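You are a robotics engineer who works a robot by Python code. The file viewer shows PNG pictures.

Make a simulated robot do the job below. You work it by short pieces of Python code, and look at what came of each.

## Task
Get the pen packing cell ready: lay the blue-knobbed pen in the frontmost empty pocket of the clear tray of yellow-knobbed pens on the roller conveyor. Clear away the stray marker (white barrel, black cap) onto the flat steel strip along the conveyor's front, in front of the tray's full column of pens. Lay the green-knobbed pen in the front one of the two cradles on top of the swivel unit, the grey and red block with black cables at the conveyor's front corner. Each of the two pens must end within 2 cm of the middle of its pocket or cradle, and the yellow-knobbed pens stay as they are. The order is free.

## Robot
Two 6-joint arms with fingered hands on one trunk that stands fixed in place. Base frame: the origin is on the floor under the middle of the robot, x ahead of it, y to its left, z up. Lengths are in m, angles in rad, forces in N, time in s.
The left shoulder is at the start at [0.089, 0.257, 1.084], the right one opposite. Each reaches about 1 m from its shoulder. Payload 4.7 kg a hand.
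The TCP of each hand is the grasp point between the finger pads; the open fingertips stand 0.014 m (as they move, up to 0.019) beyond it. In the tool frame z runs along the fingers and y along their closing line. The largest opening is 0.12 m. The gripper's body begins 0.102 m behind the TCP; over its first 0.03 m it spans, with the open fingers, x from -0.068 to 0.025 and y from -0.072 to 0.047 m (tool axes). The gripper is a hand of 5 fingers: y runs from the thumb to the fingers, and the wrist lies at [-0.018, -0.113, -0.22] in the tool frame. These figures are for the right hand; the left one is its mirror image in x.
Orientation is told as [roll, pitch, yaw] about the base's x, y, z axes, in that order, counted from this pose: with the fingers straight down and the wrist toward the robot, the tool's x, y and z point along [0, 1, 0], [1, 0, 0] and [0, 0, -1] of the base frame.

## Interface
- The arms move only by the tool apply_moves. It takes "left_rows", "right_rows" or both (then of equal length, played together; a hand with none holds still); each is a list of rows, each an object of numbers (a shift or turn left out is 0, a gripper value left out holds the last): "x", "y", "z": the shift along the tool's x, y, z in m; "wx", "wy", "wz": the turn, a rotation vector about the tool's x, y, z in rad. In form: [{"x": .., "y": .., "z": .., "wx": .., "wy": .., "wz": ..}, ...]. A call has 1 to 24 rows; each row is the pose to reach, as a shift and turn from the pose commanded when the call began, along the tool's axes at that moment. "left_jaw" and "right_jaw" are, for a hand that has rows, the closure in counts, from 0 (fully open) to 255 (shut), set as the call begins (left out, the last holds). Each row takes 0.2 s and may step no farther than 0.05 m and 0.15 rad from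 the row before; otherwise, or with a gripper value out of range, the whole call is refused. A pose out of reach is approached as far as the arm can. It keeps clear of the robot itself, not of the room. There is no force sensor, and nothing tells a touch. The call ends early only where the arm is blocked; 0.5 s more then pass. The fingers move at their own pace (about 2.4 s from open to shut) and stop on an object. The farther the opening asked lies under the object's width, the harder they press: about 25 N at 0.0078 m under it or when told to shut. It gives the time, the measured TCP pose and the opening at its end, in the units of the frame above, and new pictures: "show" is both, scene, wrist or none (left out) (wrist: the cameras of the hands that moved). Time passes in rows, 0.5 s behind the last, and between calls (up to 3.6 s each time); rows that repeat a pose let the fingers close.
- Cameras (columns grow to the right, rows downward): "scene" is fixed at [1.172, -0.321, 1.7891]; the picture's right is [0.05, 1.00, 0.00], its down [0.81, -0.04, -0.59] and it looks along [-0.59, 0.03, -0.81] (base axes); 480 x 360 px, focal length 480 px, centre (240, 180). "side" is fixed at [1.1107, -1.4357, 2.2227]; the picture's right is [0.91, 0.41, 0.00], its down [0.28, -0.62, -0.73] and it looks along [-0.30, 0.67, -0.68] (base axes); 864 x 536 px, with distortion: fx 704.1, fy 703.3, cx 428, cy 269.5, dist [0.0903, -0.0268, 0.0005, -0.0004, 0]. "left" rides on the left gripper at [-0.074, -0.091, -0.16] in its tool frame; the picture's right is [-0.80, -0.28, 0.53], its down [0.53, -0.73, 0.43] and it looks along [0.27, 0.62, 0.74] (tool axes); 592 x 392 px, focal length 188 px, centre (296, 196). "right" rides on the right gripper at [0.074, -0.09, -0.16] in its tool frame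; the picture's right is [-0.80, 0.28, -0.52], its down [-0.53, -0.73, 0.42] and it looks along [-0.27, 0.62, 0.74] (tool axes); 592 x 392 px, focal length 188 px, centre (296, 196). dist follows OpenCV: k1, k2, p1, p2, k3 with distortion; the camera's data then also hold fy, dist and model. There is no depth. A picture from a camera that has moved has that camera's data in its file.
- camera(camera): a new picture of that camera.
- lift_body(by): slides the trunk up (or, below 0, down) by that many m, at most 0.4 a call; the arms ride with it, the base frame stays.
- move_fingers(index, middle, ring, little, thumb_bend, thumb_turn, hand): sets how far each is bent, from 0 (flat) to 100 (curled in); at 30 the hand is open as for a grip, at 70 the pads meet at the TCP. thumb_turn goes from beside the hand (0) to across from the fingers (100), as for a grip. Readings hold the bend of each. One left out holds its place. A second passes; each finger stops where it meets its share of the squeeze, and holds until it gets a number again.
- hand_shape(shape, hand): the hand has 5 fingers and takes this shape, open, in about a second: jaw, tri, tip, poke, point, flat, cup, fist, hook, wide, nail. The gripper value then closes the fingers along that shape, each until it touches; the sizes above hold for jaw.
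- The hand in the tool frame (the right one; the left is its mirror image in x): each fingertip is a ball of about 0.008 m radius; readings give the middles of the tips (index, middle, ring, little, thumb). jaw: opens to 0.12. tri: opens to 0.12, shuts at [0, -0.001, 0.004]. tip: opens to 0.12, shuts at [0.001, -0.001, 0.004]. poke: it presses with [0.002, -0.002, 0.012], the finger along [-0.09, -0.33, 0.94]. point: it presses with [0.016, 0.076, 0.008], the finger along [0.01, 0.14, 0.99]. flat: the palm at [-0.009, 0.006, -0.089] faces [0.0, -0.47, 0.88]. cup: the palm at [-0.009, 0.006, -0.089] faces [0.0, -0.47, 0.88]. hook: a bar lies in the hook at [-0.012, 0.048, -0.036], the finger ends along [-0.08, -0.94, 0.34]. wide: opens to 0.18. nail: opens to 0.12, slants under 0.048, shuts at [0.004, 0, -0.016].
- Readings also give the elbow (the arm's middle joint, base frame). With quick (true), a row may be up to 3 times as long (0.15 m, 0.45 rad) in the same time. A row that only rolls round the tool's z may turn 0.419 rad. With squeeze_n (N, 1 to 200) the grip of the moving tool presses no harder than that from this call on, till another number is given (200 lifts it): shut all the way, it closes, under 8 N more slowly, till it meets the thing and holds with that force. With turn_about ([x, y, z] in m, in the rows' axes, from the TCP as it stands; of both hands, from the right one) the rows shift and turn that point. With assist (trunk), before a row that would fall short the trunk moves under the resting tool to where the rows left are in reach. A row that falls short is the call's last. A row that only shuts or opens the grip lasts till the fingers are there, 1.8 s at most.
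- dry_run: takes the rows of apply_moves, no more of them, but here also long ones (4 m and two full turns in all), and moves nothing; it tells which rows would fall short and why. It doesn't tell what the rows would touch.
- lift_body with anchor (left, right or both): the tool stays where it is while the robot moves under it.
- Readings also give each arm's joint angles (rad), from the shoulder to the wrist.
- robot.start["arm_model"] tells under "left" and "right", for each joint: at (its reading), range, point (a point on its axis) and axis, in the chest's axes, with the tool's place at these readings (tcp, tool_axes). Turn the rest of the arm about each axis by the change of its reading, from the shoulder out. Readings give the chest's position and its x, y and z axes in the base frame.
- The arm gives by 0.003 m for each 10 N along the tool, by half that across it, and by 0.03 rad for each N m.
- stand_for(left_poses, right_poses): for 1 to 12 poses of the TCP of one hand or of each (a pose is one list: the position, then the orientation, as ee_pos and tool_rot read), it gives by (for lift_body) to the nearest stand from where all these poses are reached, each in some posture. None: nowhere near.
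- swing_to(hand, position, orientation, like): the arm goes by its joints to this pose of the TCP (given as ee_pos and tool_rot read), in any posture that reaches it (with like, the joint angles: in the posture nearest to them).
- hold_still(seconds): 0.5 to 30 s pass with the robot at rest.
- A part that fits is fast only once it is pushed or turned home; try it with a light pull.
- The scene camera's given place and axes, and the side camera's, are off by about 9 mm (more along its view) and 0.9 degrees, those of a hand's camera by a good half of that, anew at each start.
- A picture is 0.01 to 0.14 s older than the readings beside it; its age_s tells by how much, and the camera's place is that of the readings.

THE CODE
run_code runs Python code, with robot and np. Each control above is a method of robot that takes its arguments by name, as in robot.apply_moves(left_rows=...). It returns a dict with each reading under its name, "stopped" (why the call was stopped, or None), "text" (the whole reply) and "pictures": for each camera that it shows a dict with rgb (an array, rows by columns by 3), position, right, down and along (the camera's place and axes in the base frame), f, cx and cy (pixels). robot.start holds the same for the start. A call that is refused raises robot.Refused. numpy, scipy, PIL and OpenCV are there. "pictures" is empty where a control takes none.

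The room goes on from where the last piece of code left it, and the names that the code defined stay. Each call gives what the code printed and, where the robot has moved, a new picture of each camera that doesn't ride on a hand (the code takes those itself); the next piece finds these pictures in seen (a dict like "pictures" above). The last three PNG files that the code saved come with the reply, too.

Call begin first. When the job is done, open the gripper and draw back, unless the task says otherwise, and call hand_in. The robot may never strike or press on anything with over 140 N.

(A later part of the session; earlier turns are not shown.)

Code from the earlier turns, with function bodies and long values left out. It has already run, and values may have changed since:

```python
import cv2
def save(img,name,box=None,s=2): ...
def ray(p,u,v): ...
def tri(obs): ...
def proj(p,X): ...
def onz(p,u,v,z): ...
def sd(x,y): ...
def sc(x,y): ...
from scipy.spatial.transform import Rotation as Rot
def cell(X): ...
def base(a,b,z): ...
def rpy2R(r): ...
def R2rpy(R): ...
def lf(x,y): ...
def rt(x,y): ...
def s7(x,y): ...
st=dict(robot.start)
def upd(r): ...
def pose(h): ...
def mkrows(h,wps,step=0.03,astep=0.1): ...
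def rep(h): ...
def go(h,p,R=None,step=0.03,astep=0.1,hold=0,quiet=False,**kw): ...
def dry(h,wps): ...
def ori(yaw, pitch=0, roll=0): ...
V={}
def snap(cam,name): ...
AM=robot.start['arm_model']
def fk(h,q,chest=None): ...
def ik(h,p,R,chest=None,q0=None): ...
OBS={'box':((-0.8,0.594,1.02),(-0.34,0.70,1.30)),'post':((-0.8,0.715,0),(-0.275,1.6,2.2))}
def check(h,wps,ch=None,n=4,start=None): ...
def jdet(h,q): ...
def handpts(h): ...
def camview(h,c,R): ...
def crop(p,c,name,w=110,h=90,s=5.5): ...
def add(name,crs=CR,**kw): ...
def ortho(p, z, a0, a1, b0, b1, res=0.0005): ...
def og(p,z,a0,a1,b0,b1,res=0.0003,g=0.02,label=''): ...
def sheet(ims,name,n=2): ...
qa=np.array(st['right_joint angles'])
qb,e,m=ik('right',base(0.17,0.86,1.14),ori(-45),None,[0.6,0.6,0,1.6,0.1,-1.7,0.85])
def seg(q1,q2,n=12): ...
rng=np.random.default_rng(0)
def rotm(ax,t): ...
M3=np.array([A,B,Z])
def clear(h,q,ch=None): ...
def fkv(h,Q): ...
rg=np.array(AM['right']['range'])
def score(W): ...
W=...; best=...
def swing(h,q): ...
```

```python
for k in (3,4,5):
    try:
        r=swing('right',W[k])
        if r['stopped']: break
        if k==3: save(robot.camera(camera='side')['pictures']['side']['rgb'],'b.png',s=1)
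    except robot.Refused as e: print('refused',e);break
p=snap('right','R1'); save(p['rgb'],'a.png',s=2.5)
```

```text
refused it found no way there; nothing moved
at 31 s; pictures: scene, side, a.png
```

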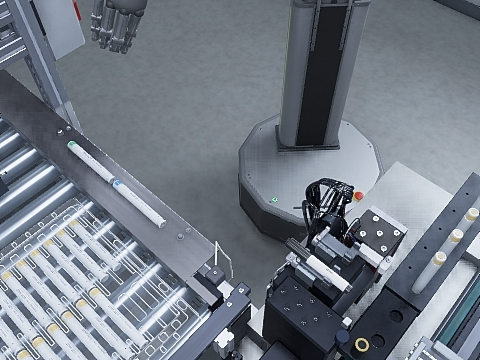

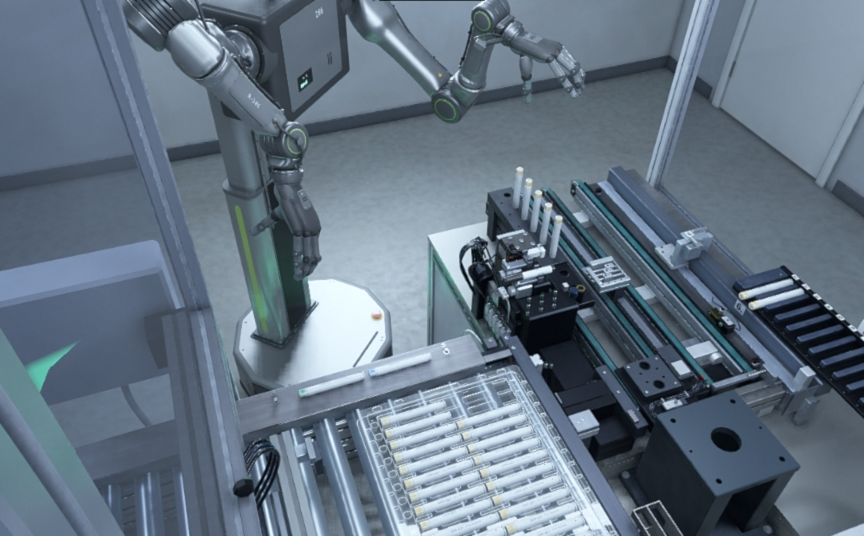

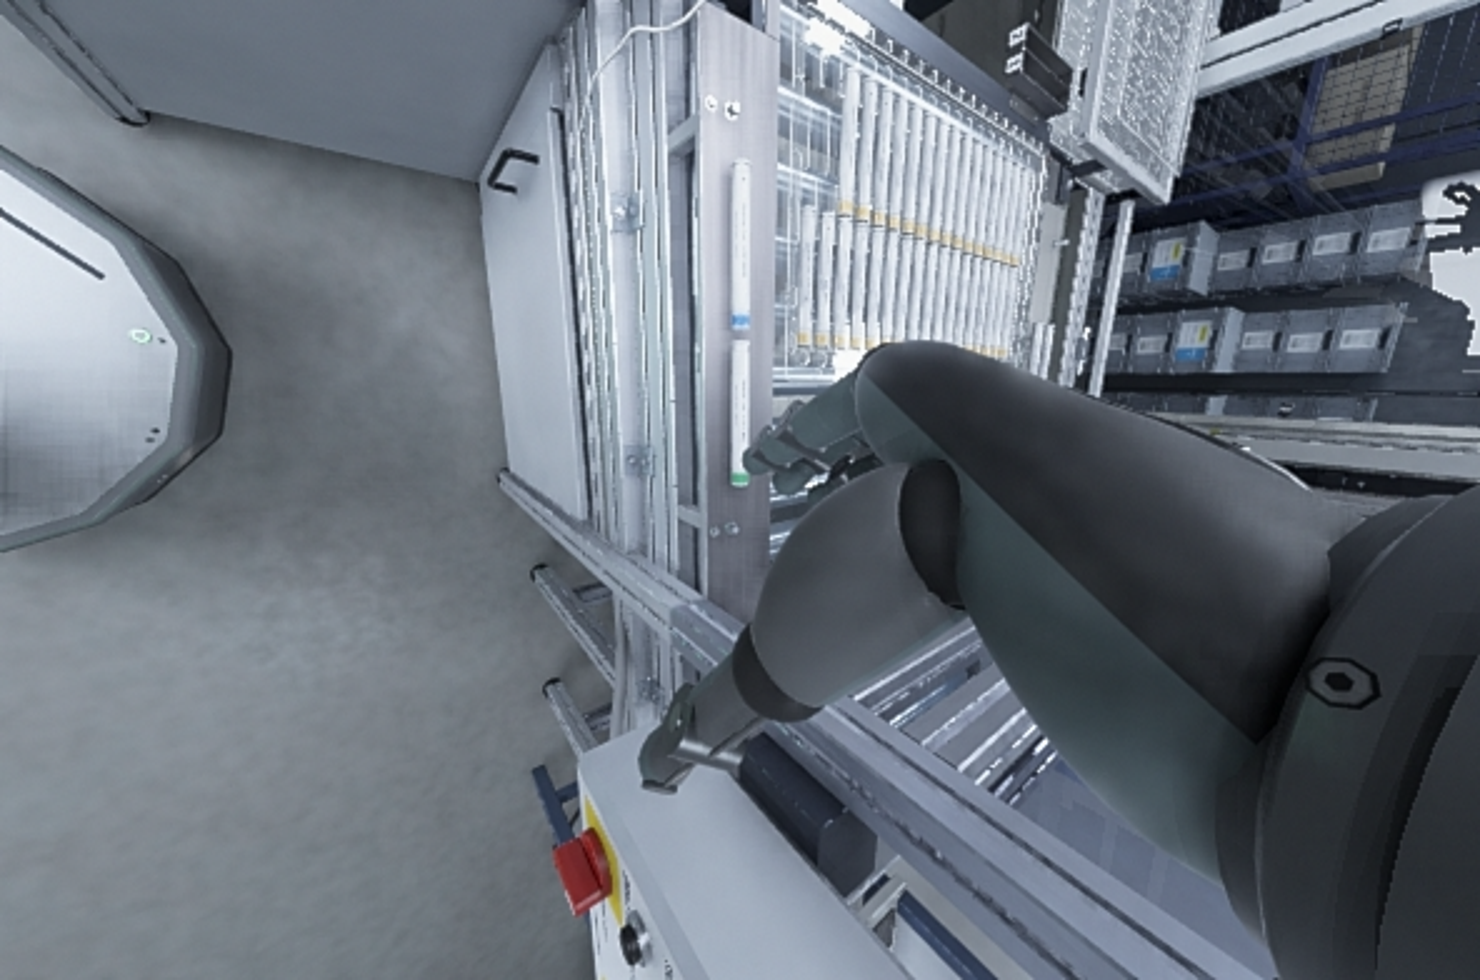

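```python
X,e=tri([sc(233,35),(V['R1'],572/2.5,880/2.5)]);print('switch',cell(X),e)
for a,b in (((255,130),(580,756)),((165,182),(672,720))):
    X,e=tri([sc(*a),(V['R1'],b[0]/2.5,b[1]/2.5)]);print('corner',cell(X),e)
OBS['sw']=((-0.6,0.555,1.04),(-0.36,0.6,1.25))
q1=np.array(st['right_joint angles'])
for q2 in (W[3],np.array([-0.69,0.6,0,2.4,0.2,-1.0,1.0]),np.array([-0.8,0.8,0,2.35,0.3,-0.9,1.0])):
  print(q2)
  for s in np.linspace(.2,1,9):
    q=q1+(q2-q1)*s;p,R,pts=fk('right',q);print('   ',np.round(q,2),np.round(cell(p),2),'elb',np.round(cell(pts[3]),2),'wr',np.round(cell(pts[5]),2),clear('right',q),round(jdet('right',q),3))
```

```text
switch [-0.3718  0.5704  1.084 ] [0.0025, 0.0025]
corner [-0.328   0.5981  1.0295] [0.0028, 0.0028]
corner [-0.3396  0.682   1.0225] [0.0011, 0.0011]
[-0.69  0.35  0.    2.4   0.1  -0.95  1.  ]
    [-0.61  2.03  0.    2.42  0.91 -0.82  1.15] [-0.13  0.6   1.14] elb [-0.38  0.55  1.61] wr [-0.14  0.56  1.39] {'box': 0.145, 'post': 0.098, 'conv': 0.146, 'sw': 0.166} 0.002
    [-0.62  1.82  0.    2.42  0.81 -0.84  1.13] [-0.13  0.59  1.11] elb [-0.43  0.53  1.54] wr [-0.17  0.55  1.35] {'box': 0.091, 'post': 0.109, 'conv': 0.128, 'sw': 0.136} -0.002
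    [-0.63  1.61  0.    2.42  0.71 -0.85  1.12] [-0.13  0.58  1.08] elb [-0.47  0.5   1.47] wr [-0.19  0.54  1.32] {'box': 0.05, 'post': 0.125, 'conv': 0.119, 'sw': 0.082} -0.005
    [-0.64  1.4   0.    2.41  0.61 -0.87  1.1 ] [-0.12  0.56  1.05] elb [-0.5   0.46  1.4 ] wr [-0.2   0.52  1.28] {'box': 0.044, 'post': 0.147, 'conv': 0.119, 'sw': 0.045} -0.009
    [-0.65  1.19  0.    2.41  0.51 -0.89  1.08] [-0.11  0.55  1.02] elb [-0.52  0.41  1.33] wr [-0.21  0.49  1.24] {'box': 0.074, 'post': 0.166, 'conv': 0.127, 'sw': 0.045} -0.012
    [-0.66  0.98  0.    2.41  0.4  -0.9   1.06] [-0.1   0.53  1.  ] elb [-0.51  0.34  1.26] wr [-0.21  0.46  1.21] {'box': 0.11, 'post': 0.19, 'conv': 0.141, 'sw': 0.081} -0.015
    [-0.67  0.77  0.    2.41  0.3  -0.92  1.04] [-0.08  0.51  0.98] elb [-0.49  0.28  1.2 ] wr [-0.2   0.43  1.18] {'box': 0.149, 'post': 0.216, 'conv': 0.159, 'sw': 0.124} -0.017
    [-0.68  0.56  0.    2.4   0.2  -0.93  1.02] [-0.07  0.49  0.96] elb [-0.46  0.21  1.16] wr [-0.19  0.4   1.15] {'box': 0.189, 'post': 0.245, 'conv': 0.179, 'sw': 0.169} -0.019
    [-0.69  0.35  0.    2.4   0.1  -0.95  1.  ] [-0.05  0.47  0.94] elb [-0.41  0.14  1.12] wr [-0.17  0.36  1.13] {'box': 0.228, 'post': 0.273, 'conv': 0.199, 'sw': 0.213} -0.02
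[-0.69  0.6   0.    2.4   0.2  -1.    1.  ]
    [-0.61  2.08  0.    2.42  0.93 -0.83  1.15] [-0.14  0.61  1.15] elb [-0.36  0.55  1.63] wr [-0.13  0.56  1.39] {'box': 0.145, 'post': 0.097, 'conv': 0.149, 'sw': 0.165} 0.003
    [-0.62  1.89  0.    2.42  0.84 -0.85  1.13] [-0.14  0.6   1.12] elb [-0.41  0.54  1.57] wr [-0.16  0.56  1.36] {'box': 0.109, 'post': 0.104, 'conv': 0.131, 'sw': 0.152} -0.0
    [-0.63  1.71  0.    2.42  0.75 -0.87  1.12] [-0.14  0.59  1.09] elb [-0.46  0.52  1.5 ] wr [-0.18  0.55  1.33] {'box': 0.066, 'post': 0.117, 'conv': 0.119, 'sw': 0.106} -0.004
    [-0.64  1.52  0.    2.41  0.66 -0.89  1.1 ] [-0.14  0.58  1.06] elb [-0.49  0.49  1.44] wr [-0.2   0.53  1.3 ] {'box': 0.042, 'post': 0.134, 'conv': 0.114, 'sw': 0.063} -0.007
    [-0.65  1.34  0.    2.41  0.57 -0.92  1.08] [-0.13  0.56  1.04] elb [-0.51  0.44  1.38] wr [-0.21  0.51  1.27] {'box': 0.051, 'post': 0.147, 'conv': 0.117, 'sw': 0.04} -0.01
    [-0.66  1.15  0.    2.41  0.47 -0.94  1.06] [-0.12  0.55  1.01] elb [-0.52  0.39  1.32] wr [-0.21  0.49  1.23] {'box': 0.081, 'post': 0.164, 'conv': 0.126, 'sw': 0.05} -0.013
    [-0.67  0.97  0.    2.41  0.38 -0.96  1.04] [-0.12  0.53  0.99] elb [-0.51  0.34  1.26] wr [-0.21  0.46  1.2 ] {'box': 0.112, 'post': 0.184, 'conv': 0.141, 'sw': 0.084} -0.016
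    [-0.68  0.78  0.    2.4   0.29 -0.98  1.02] [-0.11  0.51  0.97] elb [-0.5   0.28  1.21] wr [-0.21  0.43  1.18] {'box': 0.147, 'post': 0.206, 'conv': 0.16, 'sw': 0.121} -0.018
    [-0.69  0.6   0.    2.4   0.2  -1.    1.  ] [-0.09  0.49  0.95] elb [-0.47  0.22  1.17] wr [-0.2   0.4   1.16] {'box': 0.181, 'post': 0.229, 'conv': 0.18, 'sw': 0.161} -0.02
[-0.8   0.8   0.    2.35  0.3  -0.9   1.  ]
    [-0.63  2.12  0.    2.41  0.95 -0.81  1.15] [-0.14  0.61  1.15] elb [-0.35  0.56  1.64] wr [-0.13  0.57  1.39] {'box': 0.14, 'post': 0.095, 'conv': 0.15, 'sw': 0.161} 0.003
    [-0.65  1.95  0.    2.4   0.87 -0.82  1.13] [-0.15  0.6   1.12] elb [-0.4   0.55  1.58] wr [-0.16  0.56  1.37] {'box': 0.117, 'post': 0.099, 'conv': 0.132, 'sw': 0.149} 0.001
    [-0.67  1.79  0.    2.4   0.79 -0.83  1.12] [-0.15  0.59  1.09] elb [-0.44  0.53  1.53] wr [-0.18  0.55  1.34] {'box': 0.074, 'post': 0.11, 'conv': 0.119, 'sw': 0.118} -0.002
    [-0.69  1.62  0.    2.39  0.71 -0.84  1.1 ] [-0.16  0.58  1.06] elb [-0.48  0.5   1.48] wr [-0.2   0.54  1.3 ] {'box': 0.043, 'post': 0.122, 'conv': 0.114, 'sw': 0.073} -0.005
    [-0.71  1.46  0.    2.38  0.63 -0.86  1.08] [-0.16  0.56  1.03] elb [-0.5   0.46  1.42] wr [-0.22  0.52  1.27] {'box': 0.038, 'post': 0.131, 'conv': 0.117, 'sw': 0.041} -0.008
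    [-0.74  1.29  0.    2.37  0.54 -0.87  1.06] [-0.16  0.54  1.01] elb [-0.52  0.42  1.37] wr [-0.23  0.5   1.24] {'box': 0.061, 'post': 0.144, 'conv': 0.128, 'sw': 0.035} -0.011
    [-0.76  1.13  0.    2.37  0.46 -0.88  1.04] [-0.16  0.52  0.98] elb [-0.53  0.37  1.32] wr [-0.24  0.47  1.21] {'box': 0.088, 'post': 0.16, 'conv': 0.145, 'sw': 0.058} -0.014
    [-0.78  0.96  0.    2.36  0.38 -0.89  1.02] [-0.16  0.5   0.96] elb [-0.53  0.31  1.28] wr [-0.25  0.44  1.18] {'box': 0.116, 'post': 0.179, 'conv': 0.166, 'sw': 0.089} -0.016
    [-0.8   0.8   0.    2.35  0.3  -0.9   1.  ] [-0.16  0.48  0.94] elb [-0.52  0.25  1.24] wr [-0.25  0.41  1.16] {'box': 0.14, 'post': 0.201, 'conv': 0.189, 'sw': 0.12} -0.019
at 31 s; pictures: none, as the robot has not moved
```

```python
for s in (0.5,0.8):
    try:
        r=swing('right',q1+(W[3]-q1)*s)
        if r['stopped']: break
    except robot.Refused as e: print(s,'refused',e);break
```

```text
right cell [-0.1221  0.5648  1.049 ] rpy [ 5.7  7.3 -8.9] w 0.1198 elbow [-0.503   0.4569  1.4006] q [-0.642, 1.407, 0.0, 2.424, 0.6, -0.874, 1.108] t 35.2
right cell [-0.0849  0.5107  0.9761] rpy [ 18.5  -0.7 -26.1] w 0.1198 elbow [-0.4941  0.2753  1.208 ] q [-0.674, 0.771, 0.0, 2.417, 0.297, -0.925, 1.045] t 38.1
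at 38 s; pictures: scene, side
```

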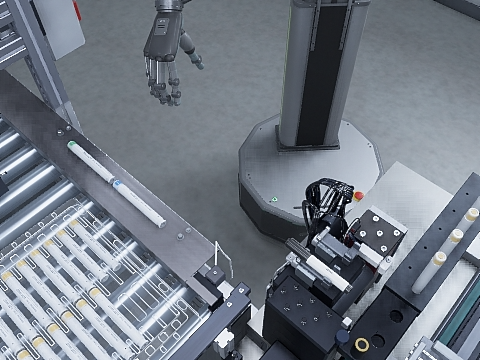

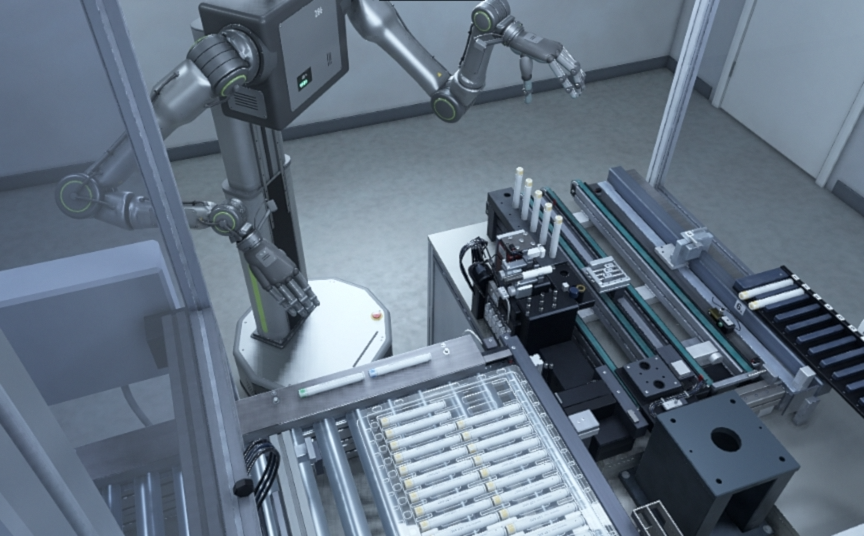

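```python
q1=np.array(st['right_joint angles']);Wa=np.array([-0.15,0.45,0,2.35,0.2,-1.3,0.95]);Wb=np.array([0.35,0.4,0,2.2,0.25,-1.5,0.88])
ok=True
for a,b in((q1,Wa),(Wa,Wb),(Wb,qb)):
  for s in (.25,.5,.75,1):
    q=a+(b-a)*s;p,R,pts=fk('right',q);c=clear('right',q);print('   ',np.round(cell(p),2),'elb',np.round(cell(pts[3]),2),c); ok&=min(c.values())>0.05
if ok:
  for q in (Wa,Wb,qb):
    try:
        r=swing('right',q)
        if r['stopped']: break
    except robot.Refused as e: print('refused',e);break
  p=snap('right','R2'); save(p['rgb'],'a.png',s=2.5)
```

```text
[-0.04  0.54  0.99] elb [-0.45  0.29  1.16] {'box': 0.155, 'post': 0.222, 'conv': 0.133, 'sw': 0.13}
    [0.   0.56 1.  ] elb [-0.41  0.31  1.12] {'box': 0.16, 'post': 0.231, 'conv': 0.108, 'sw': 0.136}
    [0.05 0.58 1.01] elb [-0.35  0.32  1.09] {'box': 0.168, 'post': 0.242, 'conv': 0.09, 'sw': 0.144}
    [0.1  0.6  1.04] elb [-0.29  0.34  1.06] {'box': 0.18, 'post': 0.253, 'conv': 0.083, 'sw': 0.156}
    [0.14 0.62 1.06] elb [-0.25  0.38  1.06] {'box': 0.17, 'post': 0.246, 'conv': 0.076, 'sw': 0.145}
    [0.18 0.64 1.1 ] elb [-0.21  0.42  1.06] {'box': 0.162, 'post': 0.239, 'conv': 0.085, 'sw': 0.147}
    [0.22 0.66 1.13] elb [-0.16  0.45  1.07] {'box': 0.17, 'post': 0.23, 'conv': 0.11, 'sw': 0.164}
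    [0.26 0.67 1.18] elb [-0.12  0.48  1.09] {'box': 0.191, 'post': 0.225, 'conv': 0.145, 'sw': 0.194}
    [0.25 0.72 1.16] elb [-0.11  0.51  1.11] {'box': 0.19, 'post': 0.208, 'conv': 0.115, 'sw': 0.198}
    [0.23 0.78 1.14] elb [-0.09  0.53  1.14] {'box': 0.192, 'post': 0.195, 'conv': 0.103, 'sw': 0.206}
    [0.2  0.82 1.14] elb [-0.08  0.56  1.16] {'box': 0.198, 'post': 0.186, 'conv': 0.098, 'sw': 0.212}
    [0.17 0.86 1.14] elb [-0.08  0.58  1.19] {'box': 0.204, 'post': 0.18, 'conv': 0.101, 'sw': 0.217}
right cell [0.0993 0.5979 1.0361] rpy [ 25.   -7.7 -31.5] w 0.1198 elbow [-0.2942  0.3412  1.0618] q [-0.154, 0.449, 0.0, 2.367, 0.199, -1.312, 0.948] t 40.5
right cell [0.2619 0.6681 1.1733] rpy [ 28.7 -14.2 -25.8] w 0.1198 elbow [-0.1197  0.4777  1.0882] q [0.351, 0.398, 0.0, 2.213, 0.248, -1.513, 0.878] t 42.9
right cell [0.171  0.8614 1.1406] rpy [ -0.1   0.1 -44.9] w 0.1198 elbow [-0.0776  0.583   1.1875] q [0.649, 0.574, 0.0, 1.604, 0.099, -1.801, 0.782] t 45.2
at 45 s; pictures: scene, side, a.png
```

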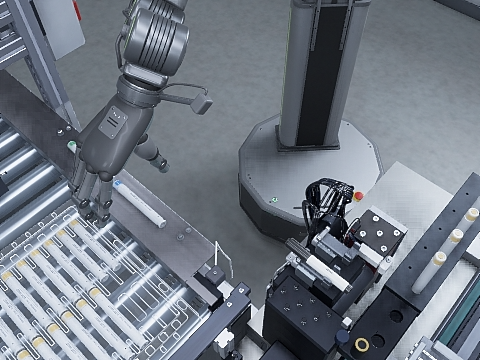

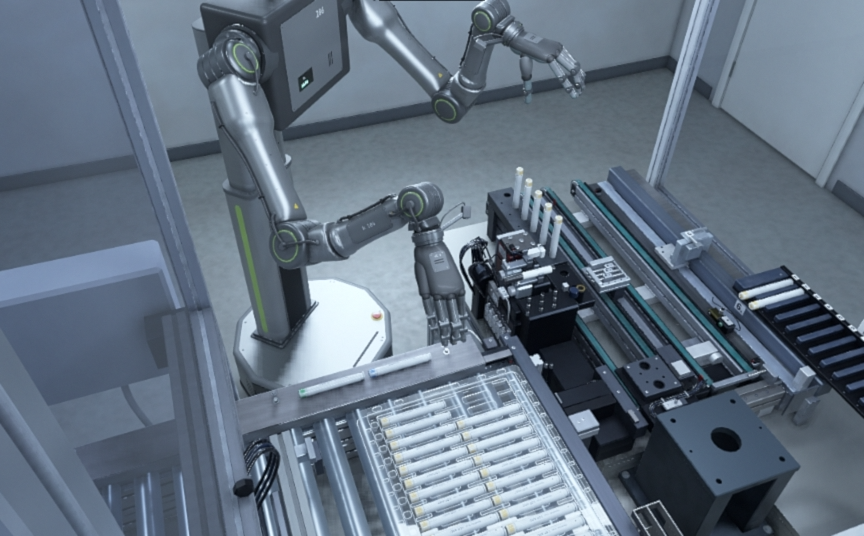

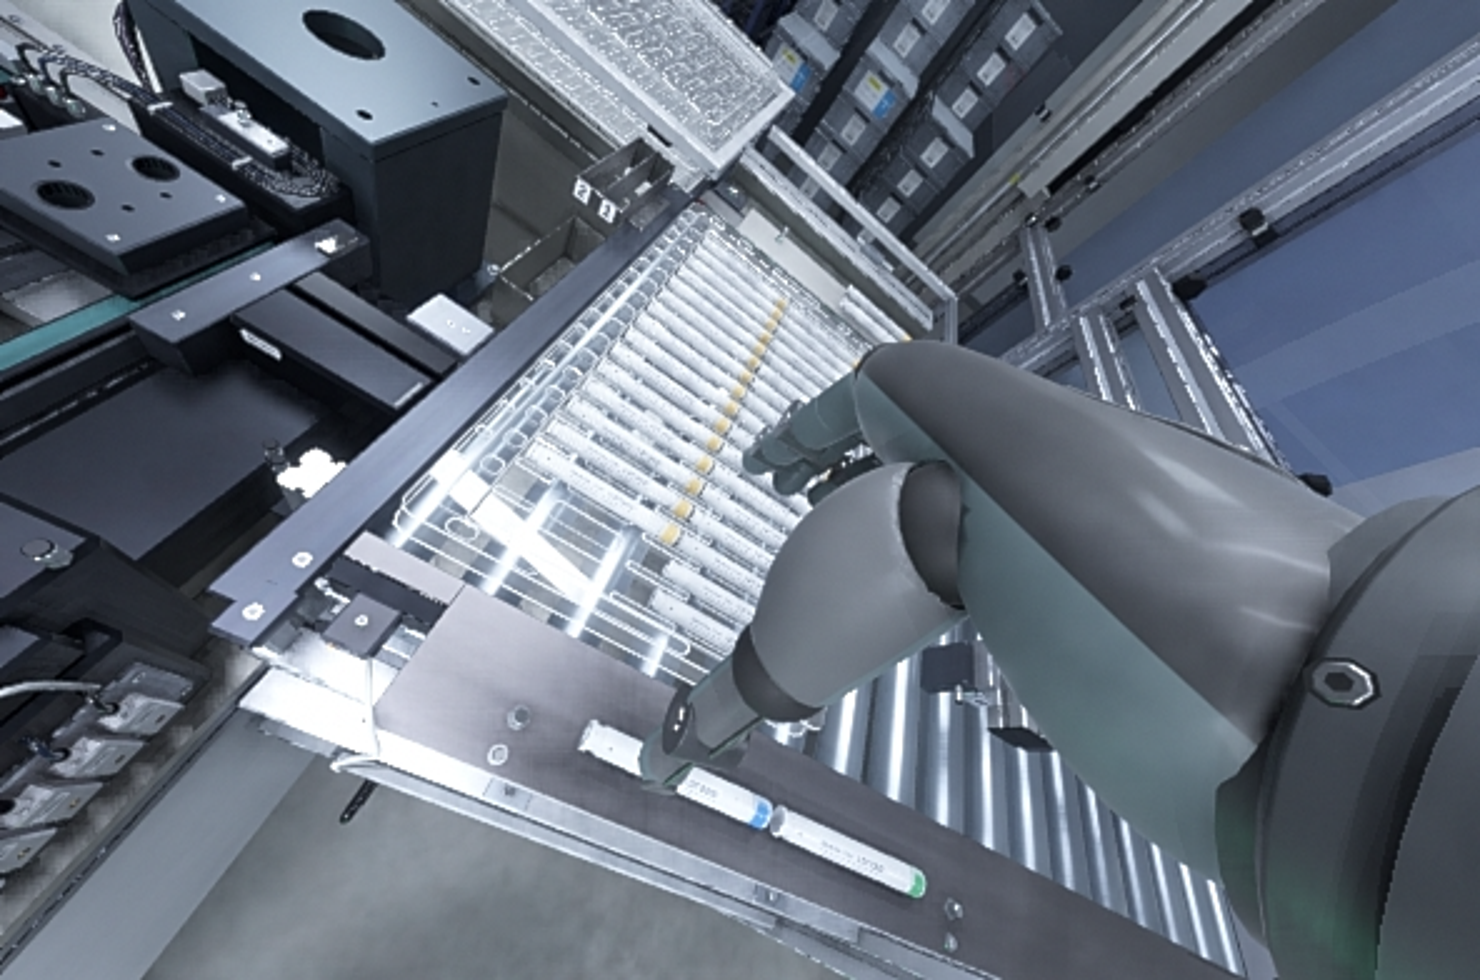

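```python
del OBS['conv']
vs=[('R3',base(0.16,0.94,1.03),ori(-45)),('R4',base(0.02,0.84,1.04),ori(-45)),('R5',base(0.08,0.88,1.06),ori(-85,-15)),('R6',base(0.12,0.78,1.05),ori(-10,-10)),('R7',base(0.22,0.86,1.08),ori(-45,-25)),('R8',base(0.37,0.72,1.13),ori(-45,-10)),('R9',base(0.39,0.60,1.15),ori(-10,-15)),('R10',base(0.33,0.76,1.13),ori(-75,-15))]
check('right',[(p,R) for _,p,R in vs],n=2)
```

```text
[0.165 0.901 1.085] [ 0.63  0.57  0.    1.4   0.09 -1.59  0.77] e 0.0 m 0.42 [-0.08  0.58  1.18] {'box': 0.202, 'post': 0.179, 'sw': 0.216}
[0.16 0.94 1.03] [ 0.65  0.56  0.    1.17  0.09 -1.37  0.75] e 0.0 m 0.64 [-0.07  0.58  1.19] {'box': 0.21, 'post': 0.185, 'sw': 0.223}
[0.09  0.89  1.035] [ 0.45  0.65  0.    1.5   0.18 -1.51  0.8 ] e 0.0 m 0.5 [-0.16  0.56  1.16] {'box': 0.126, 'post': 0.133, 'sw': 0.143}
[0.02 0.84 1.04] [ 0.26  0.77  0.    1.77  0.29 -1.57  0.91] e 0.0 m 0.44 [-0.25  0.54  1.16] {'box': 0.045, 'post': 0.096, 'sw': 0.052}
[0.05 0.86 1.05] [ 0.39  0.58  0.    1.67 -0.13 -1.75  1.06] e 0.0 m 0.26 [-0.15  0.54  1.13] {'box': 0.134, 'post': 0.156, 'sw': 0.146}
[0.08 0.88 1.06] [ 0.56  0.44  0.    1.44 -0.5  -1.84  1.26] e 0.0 m 0.17 [-0.06  0.54  1.14] {'box': 0.225, 'post': 0.218, 'sw': 0.236}
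[0.1   0.83  1.055] [ 0.33  0.51  0.    1.82 -0.16 -1.59  0.85] e 0.0 m 0.42 [-0.15  0.5   1.11] {'box': 0.149, 'post': 0.184, 'sw': 0.154}
[0.12 0.78 1.05] [ 0.2   0.67  0.    1.92  0.4  -1.28  0.44] e 0.0 m 0.59 [-0.24  0.51  1.12] {'box': 0.074, 'post': 0.136, 'sw': 0.071}
[0.17  0.82  1.065] [ 0.33  0.46  0.    1.83 -0.06 -1.35  0.6 ] e 0.0 m 0.65 [-0.14  0.49  1.1 ] {'box': 0.166, 'post': 0.202, 'sw': 0.17}
[0.22 0.86 1.08] [ 0.49  0.29  0.    1.61 -0.5  -1.35  0.82] e 0.0 m 0.66 [-0.04  0.48  1.1 ] {'box': 0.263, 'post': 0.273, 'sw': 0.267}
[0.295 0.79  1.105] [ 0.61  0.13  0.    1.62 -0.56 -1.56  0.75] e 0.0 m 0.45 [0.04 0.46 1.12] {'box': 0.324, 'post': 0.349, 'sw': 0.319}
[0.37 0.72 1.13] [ 0.74 -0.01  0.    1.55 -0.61 -1.72  0.75] e 0.0 m 0.29 [0.12 0.43 1.15] {'box': 0.353, 'post': 0.402, 'sw': 0.352}
[0.38 0.66 1.14] [ 0.63 -0.11  0.    1.79 -0.54 -1.64  0.45] e 0.0 m 0.3 [0.11 0.38 1.11] {'box': 0.36, 'post': 0.419, 'sw': 0.357}
[0.39 0.6  1.15] [ 0.54 -0.19  0.    1.96 -0.41 -1.58  0.16] e 0.0 m 0.21 [0.1  0.33 1.1 ] {'box': 0.366, 'post': 0.429, 'sw': 0.362}
[0.36 0.68 1.14] [ 0.65 -0.12  0.    1.72 -0.76 -1.67  0.63] e 0.0 m 0.28 [0.12 0.38 1.12] {'box': 0.362, 'post': 0.422, 'sw': 0.36}
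[0.33 0.76 1.13] [ 0.85  0.02  0.    1.28 -0.85 -1.88  1.16] e 0.0 m 0.12 [0.14 0.46 1.18] {'box': 0.355, 'post': 0.399, 'sw': 0.357}
at 45 s; pictures: none, as the robot has not moved
```

```python
vs[1]=('R4',base(0.04,0.84,1.04),ori(-50))
for n,p,R in vs:
    r=go('right',p,R,step=0.04,astep=0.12,hold=3)
    if r['stopped'] or 'out of reach' in r['text']: print(r['text']);break
    snap('right',n)
sheet([cv2.resize(V[n]['rgb'],None,fx=1.3,fy=1.3,interpolation=cv2.INTER_CUBIC) for n in('R3','R4','R5','R6')],'a.png')
sheet([cv2.resize(V[n]['rgb'],None,fx=1.3,fy=1.3,interpolation=cv2.INTER_CUBIC) for n in('R7','R8','R9','R10')],'b.png')
```

```text
right cell [0.1608 0.9368 1.0307] rpy [ -0.1   0.1 -44.9] w 0.1198 elbow [-0.0717  0.5829  1.1895] q [0.649, 0.557, 0.0, 1.185, 0.082, -1.384, 0.745] t 46.8
right cell [0.0395 0.8411 1.0388] rpy [  0.2   0.1 -49.8] w 0.1198 elbow [-0.2187  0.5378  1.1497] q [0.305, 0.709, 0.0, 1.749, 0.202, -1.641, 0.951] t 48.5
right cell [0.0803 0.8813 1.0614] rpy [  0.  -15.1 -85.3] w 0.1199 elbow [-0.0607  0.5352  1.1409] q [0.559, 0.438, 0.0, 1.452, -0.506, -1.852, 1.253] t 50.8
right cell [0.1206 0.7799 1.0502] rpy [ -0.1 -10.3 -10.1] w 0.1199 elbow [-0.2414  0.5036  1.1249] q [0.199, 0.663, 0.0, 1.93, 0.384, -1.285, 0.447] t 53.6
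right cell [0.2202 0.8598 1.0795] rpy [ -0.3 -24.6 -45. ] w 0.1199 elbow [-0.0378  0.4804  1.1062] q [0.497, 0.286, 0.0, 1.609, -0.499, -1.36, 0.82] t 55.6
right cell [0.3703 0.72   1.1298] rpy [  0.2 -10.1 -44.8] w 0.1199 elbow [0.1137 0.4275 1.1463] q [0.737, -0.012, 0.0, 1.569, -0.611, -1.717, 0.744] t 58.2
right cell [0.3886 0.6046 1.149 ] rpy [  0.  -15.  -11.3] w 0.1199 elbow [0.0978 0.3282 1.0988] q [0.543, -0.192, 0.0, 1.967, -0.429, -1.585, 0.175] t 60.0
time_s: 60.0
left_ee_pos: [0.734, 0.142, 1.3299]
left_tool_rot: [0.001, -0.439, -0.176]
left_gripper_width: 0.12
left_shape: jaw
left_bend: [30.0, 30.0, 30.0, 30.0, 30.0, 97.0]
left_fingertips: [[-0.0071, 0.0684, 0.0039], [0.0126, 0.0681, 0.0052], [0.0335, 0.0689, 0.0006], [0.0515, 0.0675, -0.0223], [0.0004, -0.069, 0.0029]]
left_joint angles: [0.841, 0.106, 0.0, 2.042, 0.103, -1.749, 0.152]
left_elbow: [0.4193, 0.2616, 1.184]
right_ee_pos: [0.7023, -0.1528, 1.149]
right_tool_rot: [0.0, -0.261, -0.198]
right_gripper_width: 0.1199
right_shape: jaw
right_bend: [30.0, 30.0, 30.0, 30.0, 30.0, 97.0]
right_fingertips: [[0.0074, 0.0685, 0.0046], [-0.0134, 0.0679, 0.0043], [-0.0328, 0.0693, -0.0003], [-0.0512, 0.0665, -0.0224], [0.0001, -0.0687, 0.0029]]
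right_joint angles: [0.543, -0.192, 0.0, 1.967, -0.429, -1.585, 0.175]
right_elbow: [0.3012, -0.1629, 1.0988]
right hand out of reach, approached as far as the arm can: row 6 (row 6: the arm would meet the robot's body; short by 0.004 m and 0.017 rad)
right joints allow a turn about the tool's z of: [0.0, -2.094]
trunk travel left (down, up): [-0.923, 0.017]
chest position: [0.0069, -0.0001, 1.4458]
chest axes: [[1.0, 0.0, -0.0047], [0.0, 1.0, -0.0002], [0.0047, 0.0002, 1.0]]
Traceback (most recent call last):
  File "code24", line 8, in <module>
    sheet([cv2.resize(V[n]['rgb'],None,fx=1.3,fy=1.3,interpolation=cv2.INTER_CUBIC) for n in('R7','R8','R9','R10')],'b.png')
                      ~^^^
KeyError: 'R9'
at 60 s; pictures: scene, side, a.png
```

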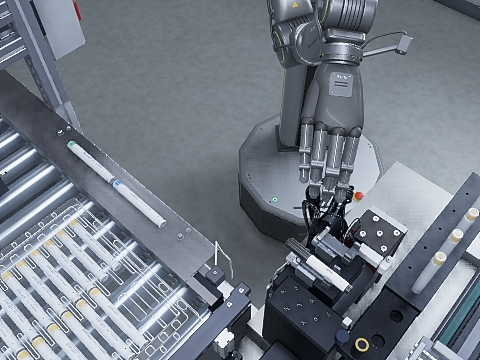

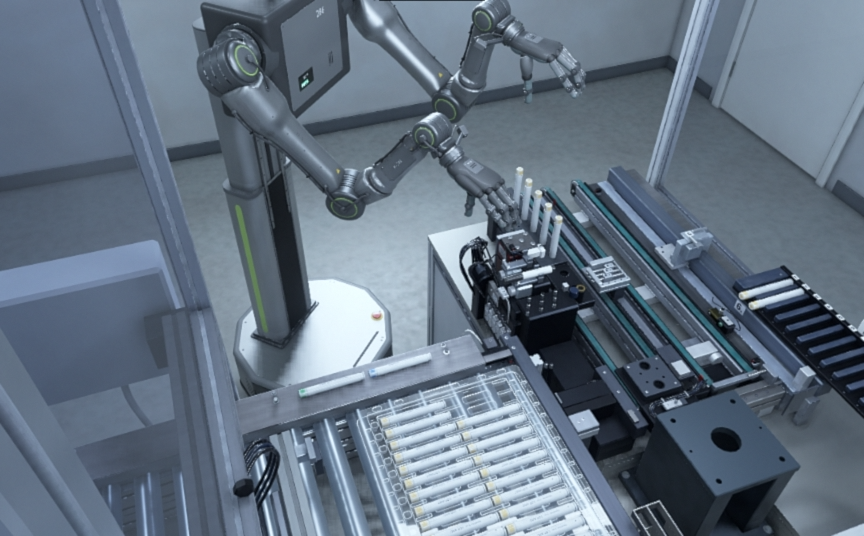

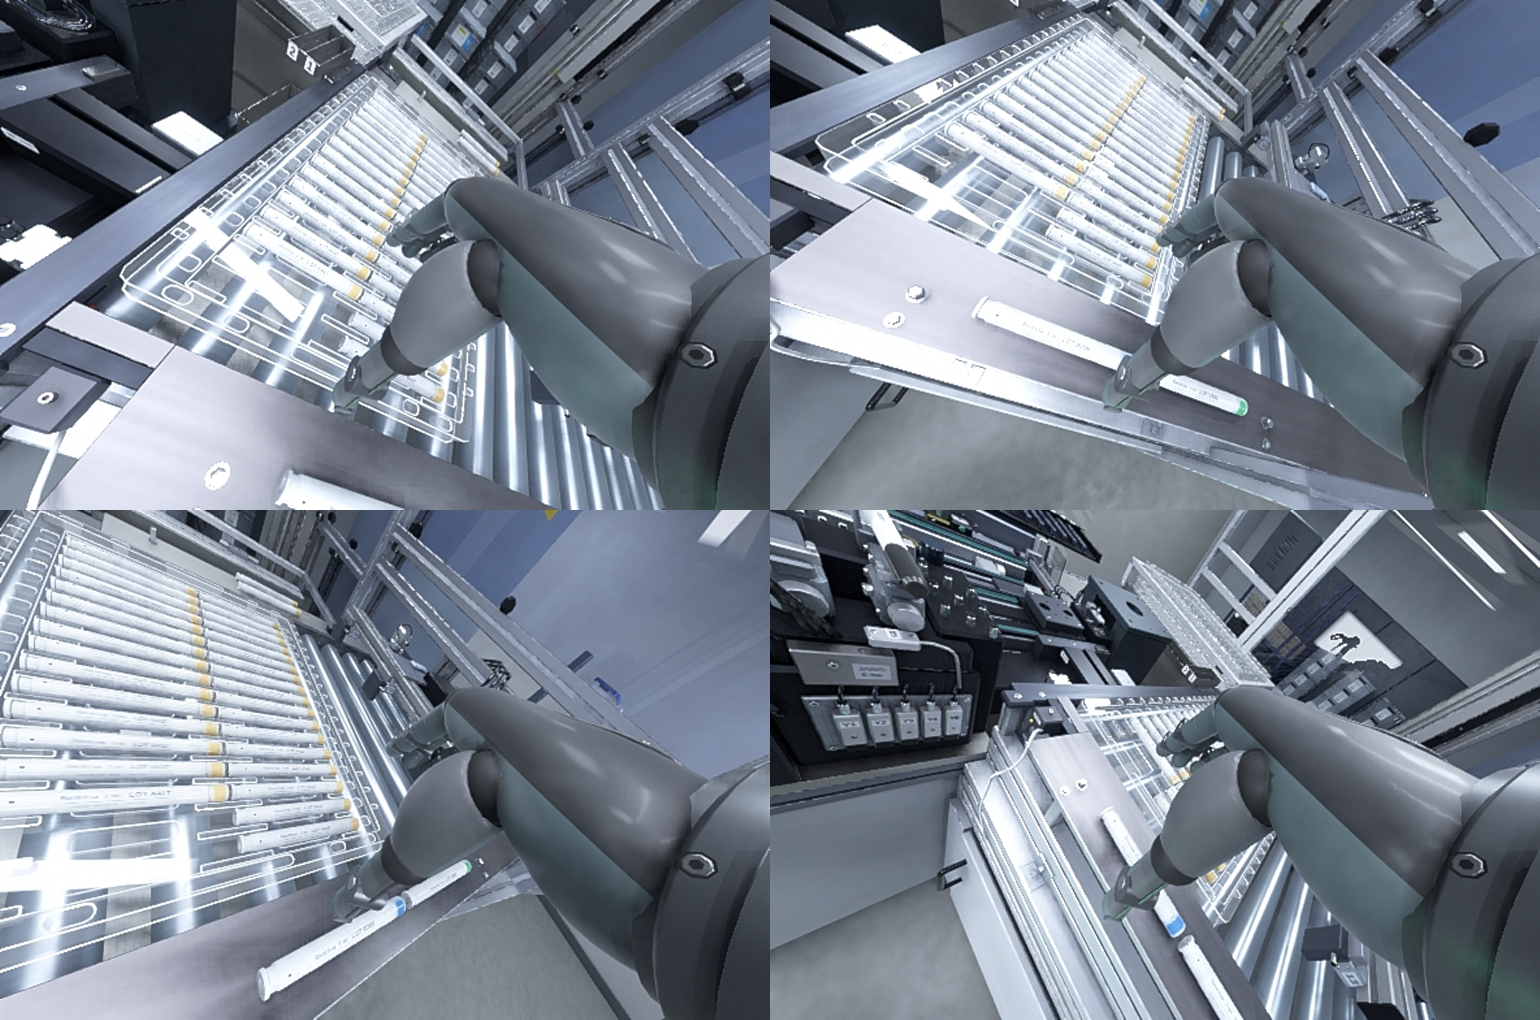

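```python
robot.hold_still(seconds=0.5); upd(robot.hold_still(seconds=0.5)); snap('right','R9')
n,p,R=vs[-1]; go('right',p,R,step=0.04,astep=0.12,hold=3); snap('right',n)
sheet([cv2.resize(V[n]['rgb'],None,fx=1.3,fy=1.3,interpolation=cv2.INTER_CUBIC) for n in('R7','R8','R9','R10')],'b.png')
sheet([og(V[v],0.945,-0.2,0.34,0.74,1.04,res=0.0007,label=v) for v in('R1','R2','R3','R4','R5','R7')],'a.png')
sheet([og(V[v],1.035,0.34,0.56,0.58,0.74,label=v) for v in('R8','R9','R10','R6')],'c.png')
```

```text
right cell [0.3314 0.7589 1.1318] rpy [ -0.1 -15.1 -75. ] w 0.1199 elbow [0.1346 0.4537 1.1806] q [0.85, 0.017, 0.0, 1.292, -0.857, -1.89, 1.152] t 63.7
at 64 s; pictures: scene, side, b.png, a.png, c.png
```

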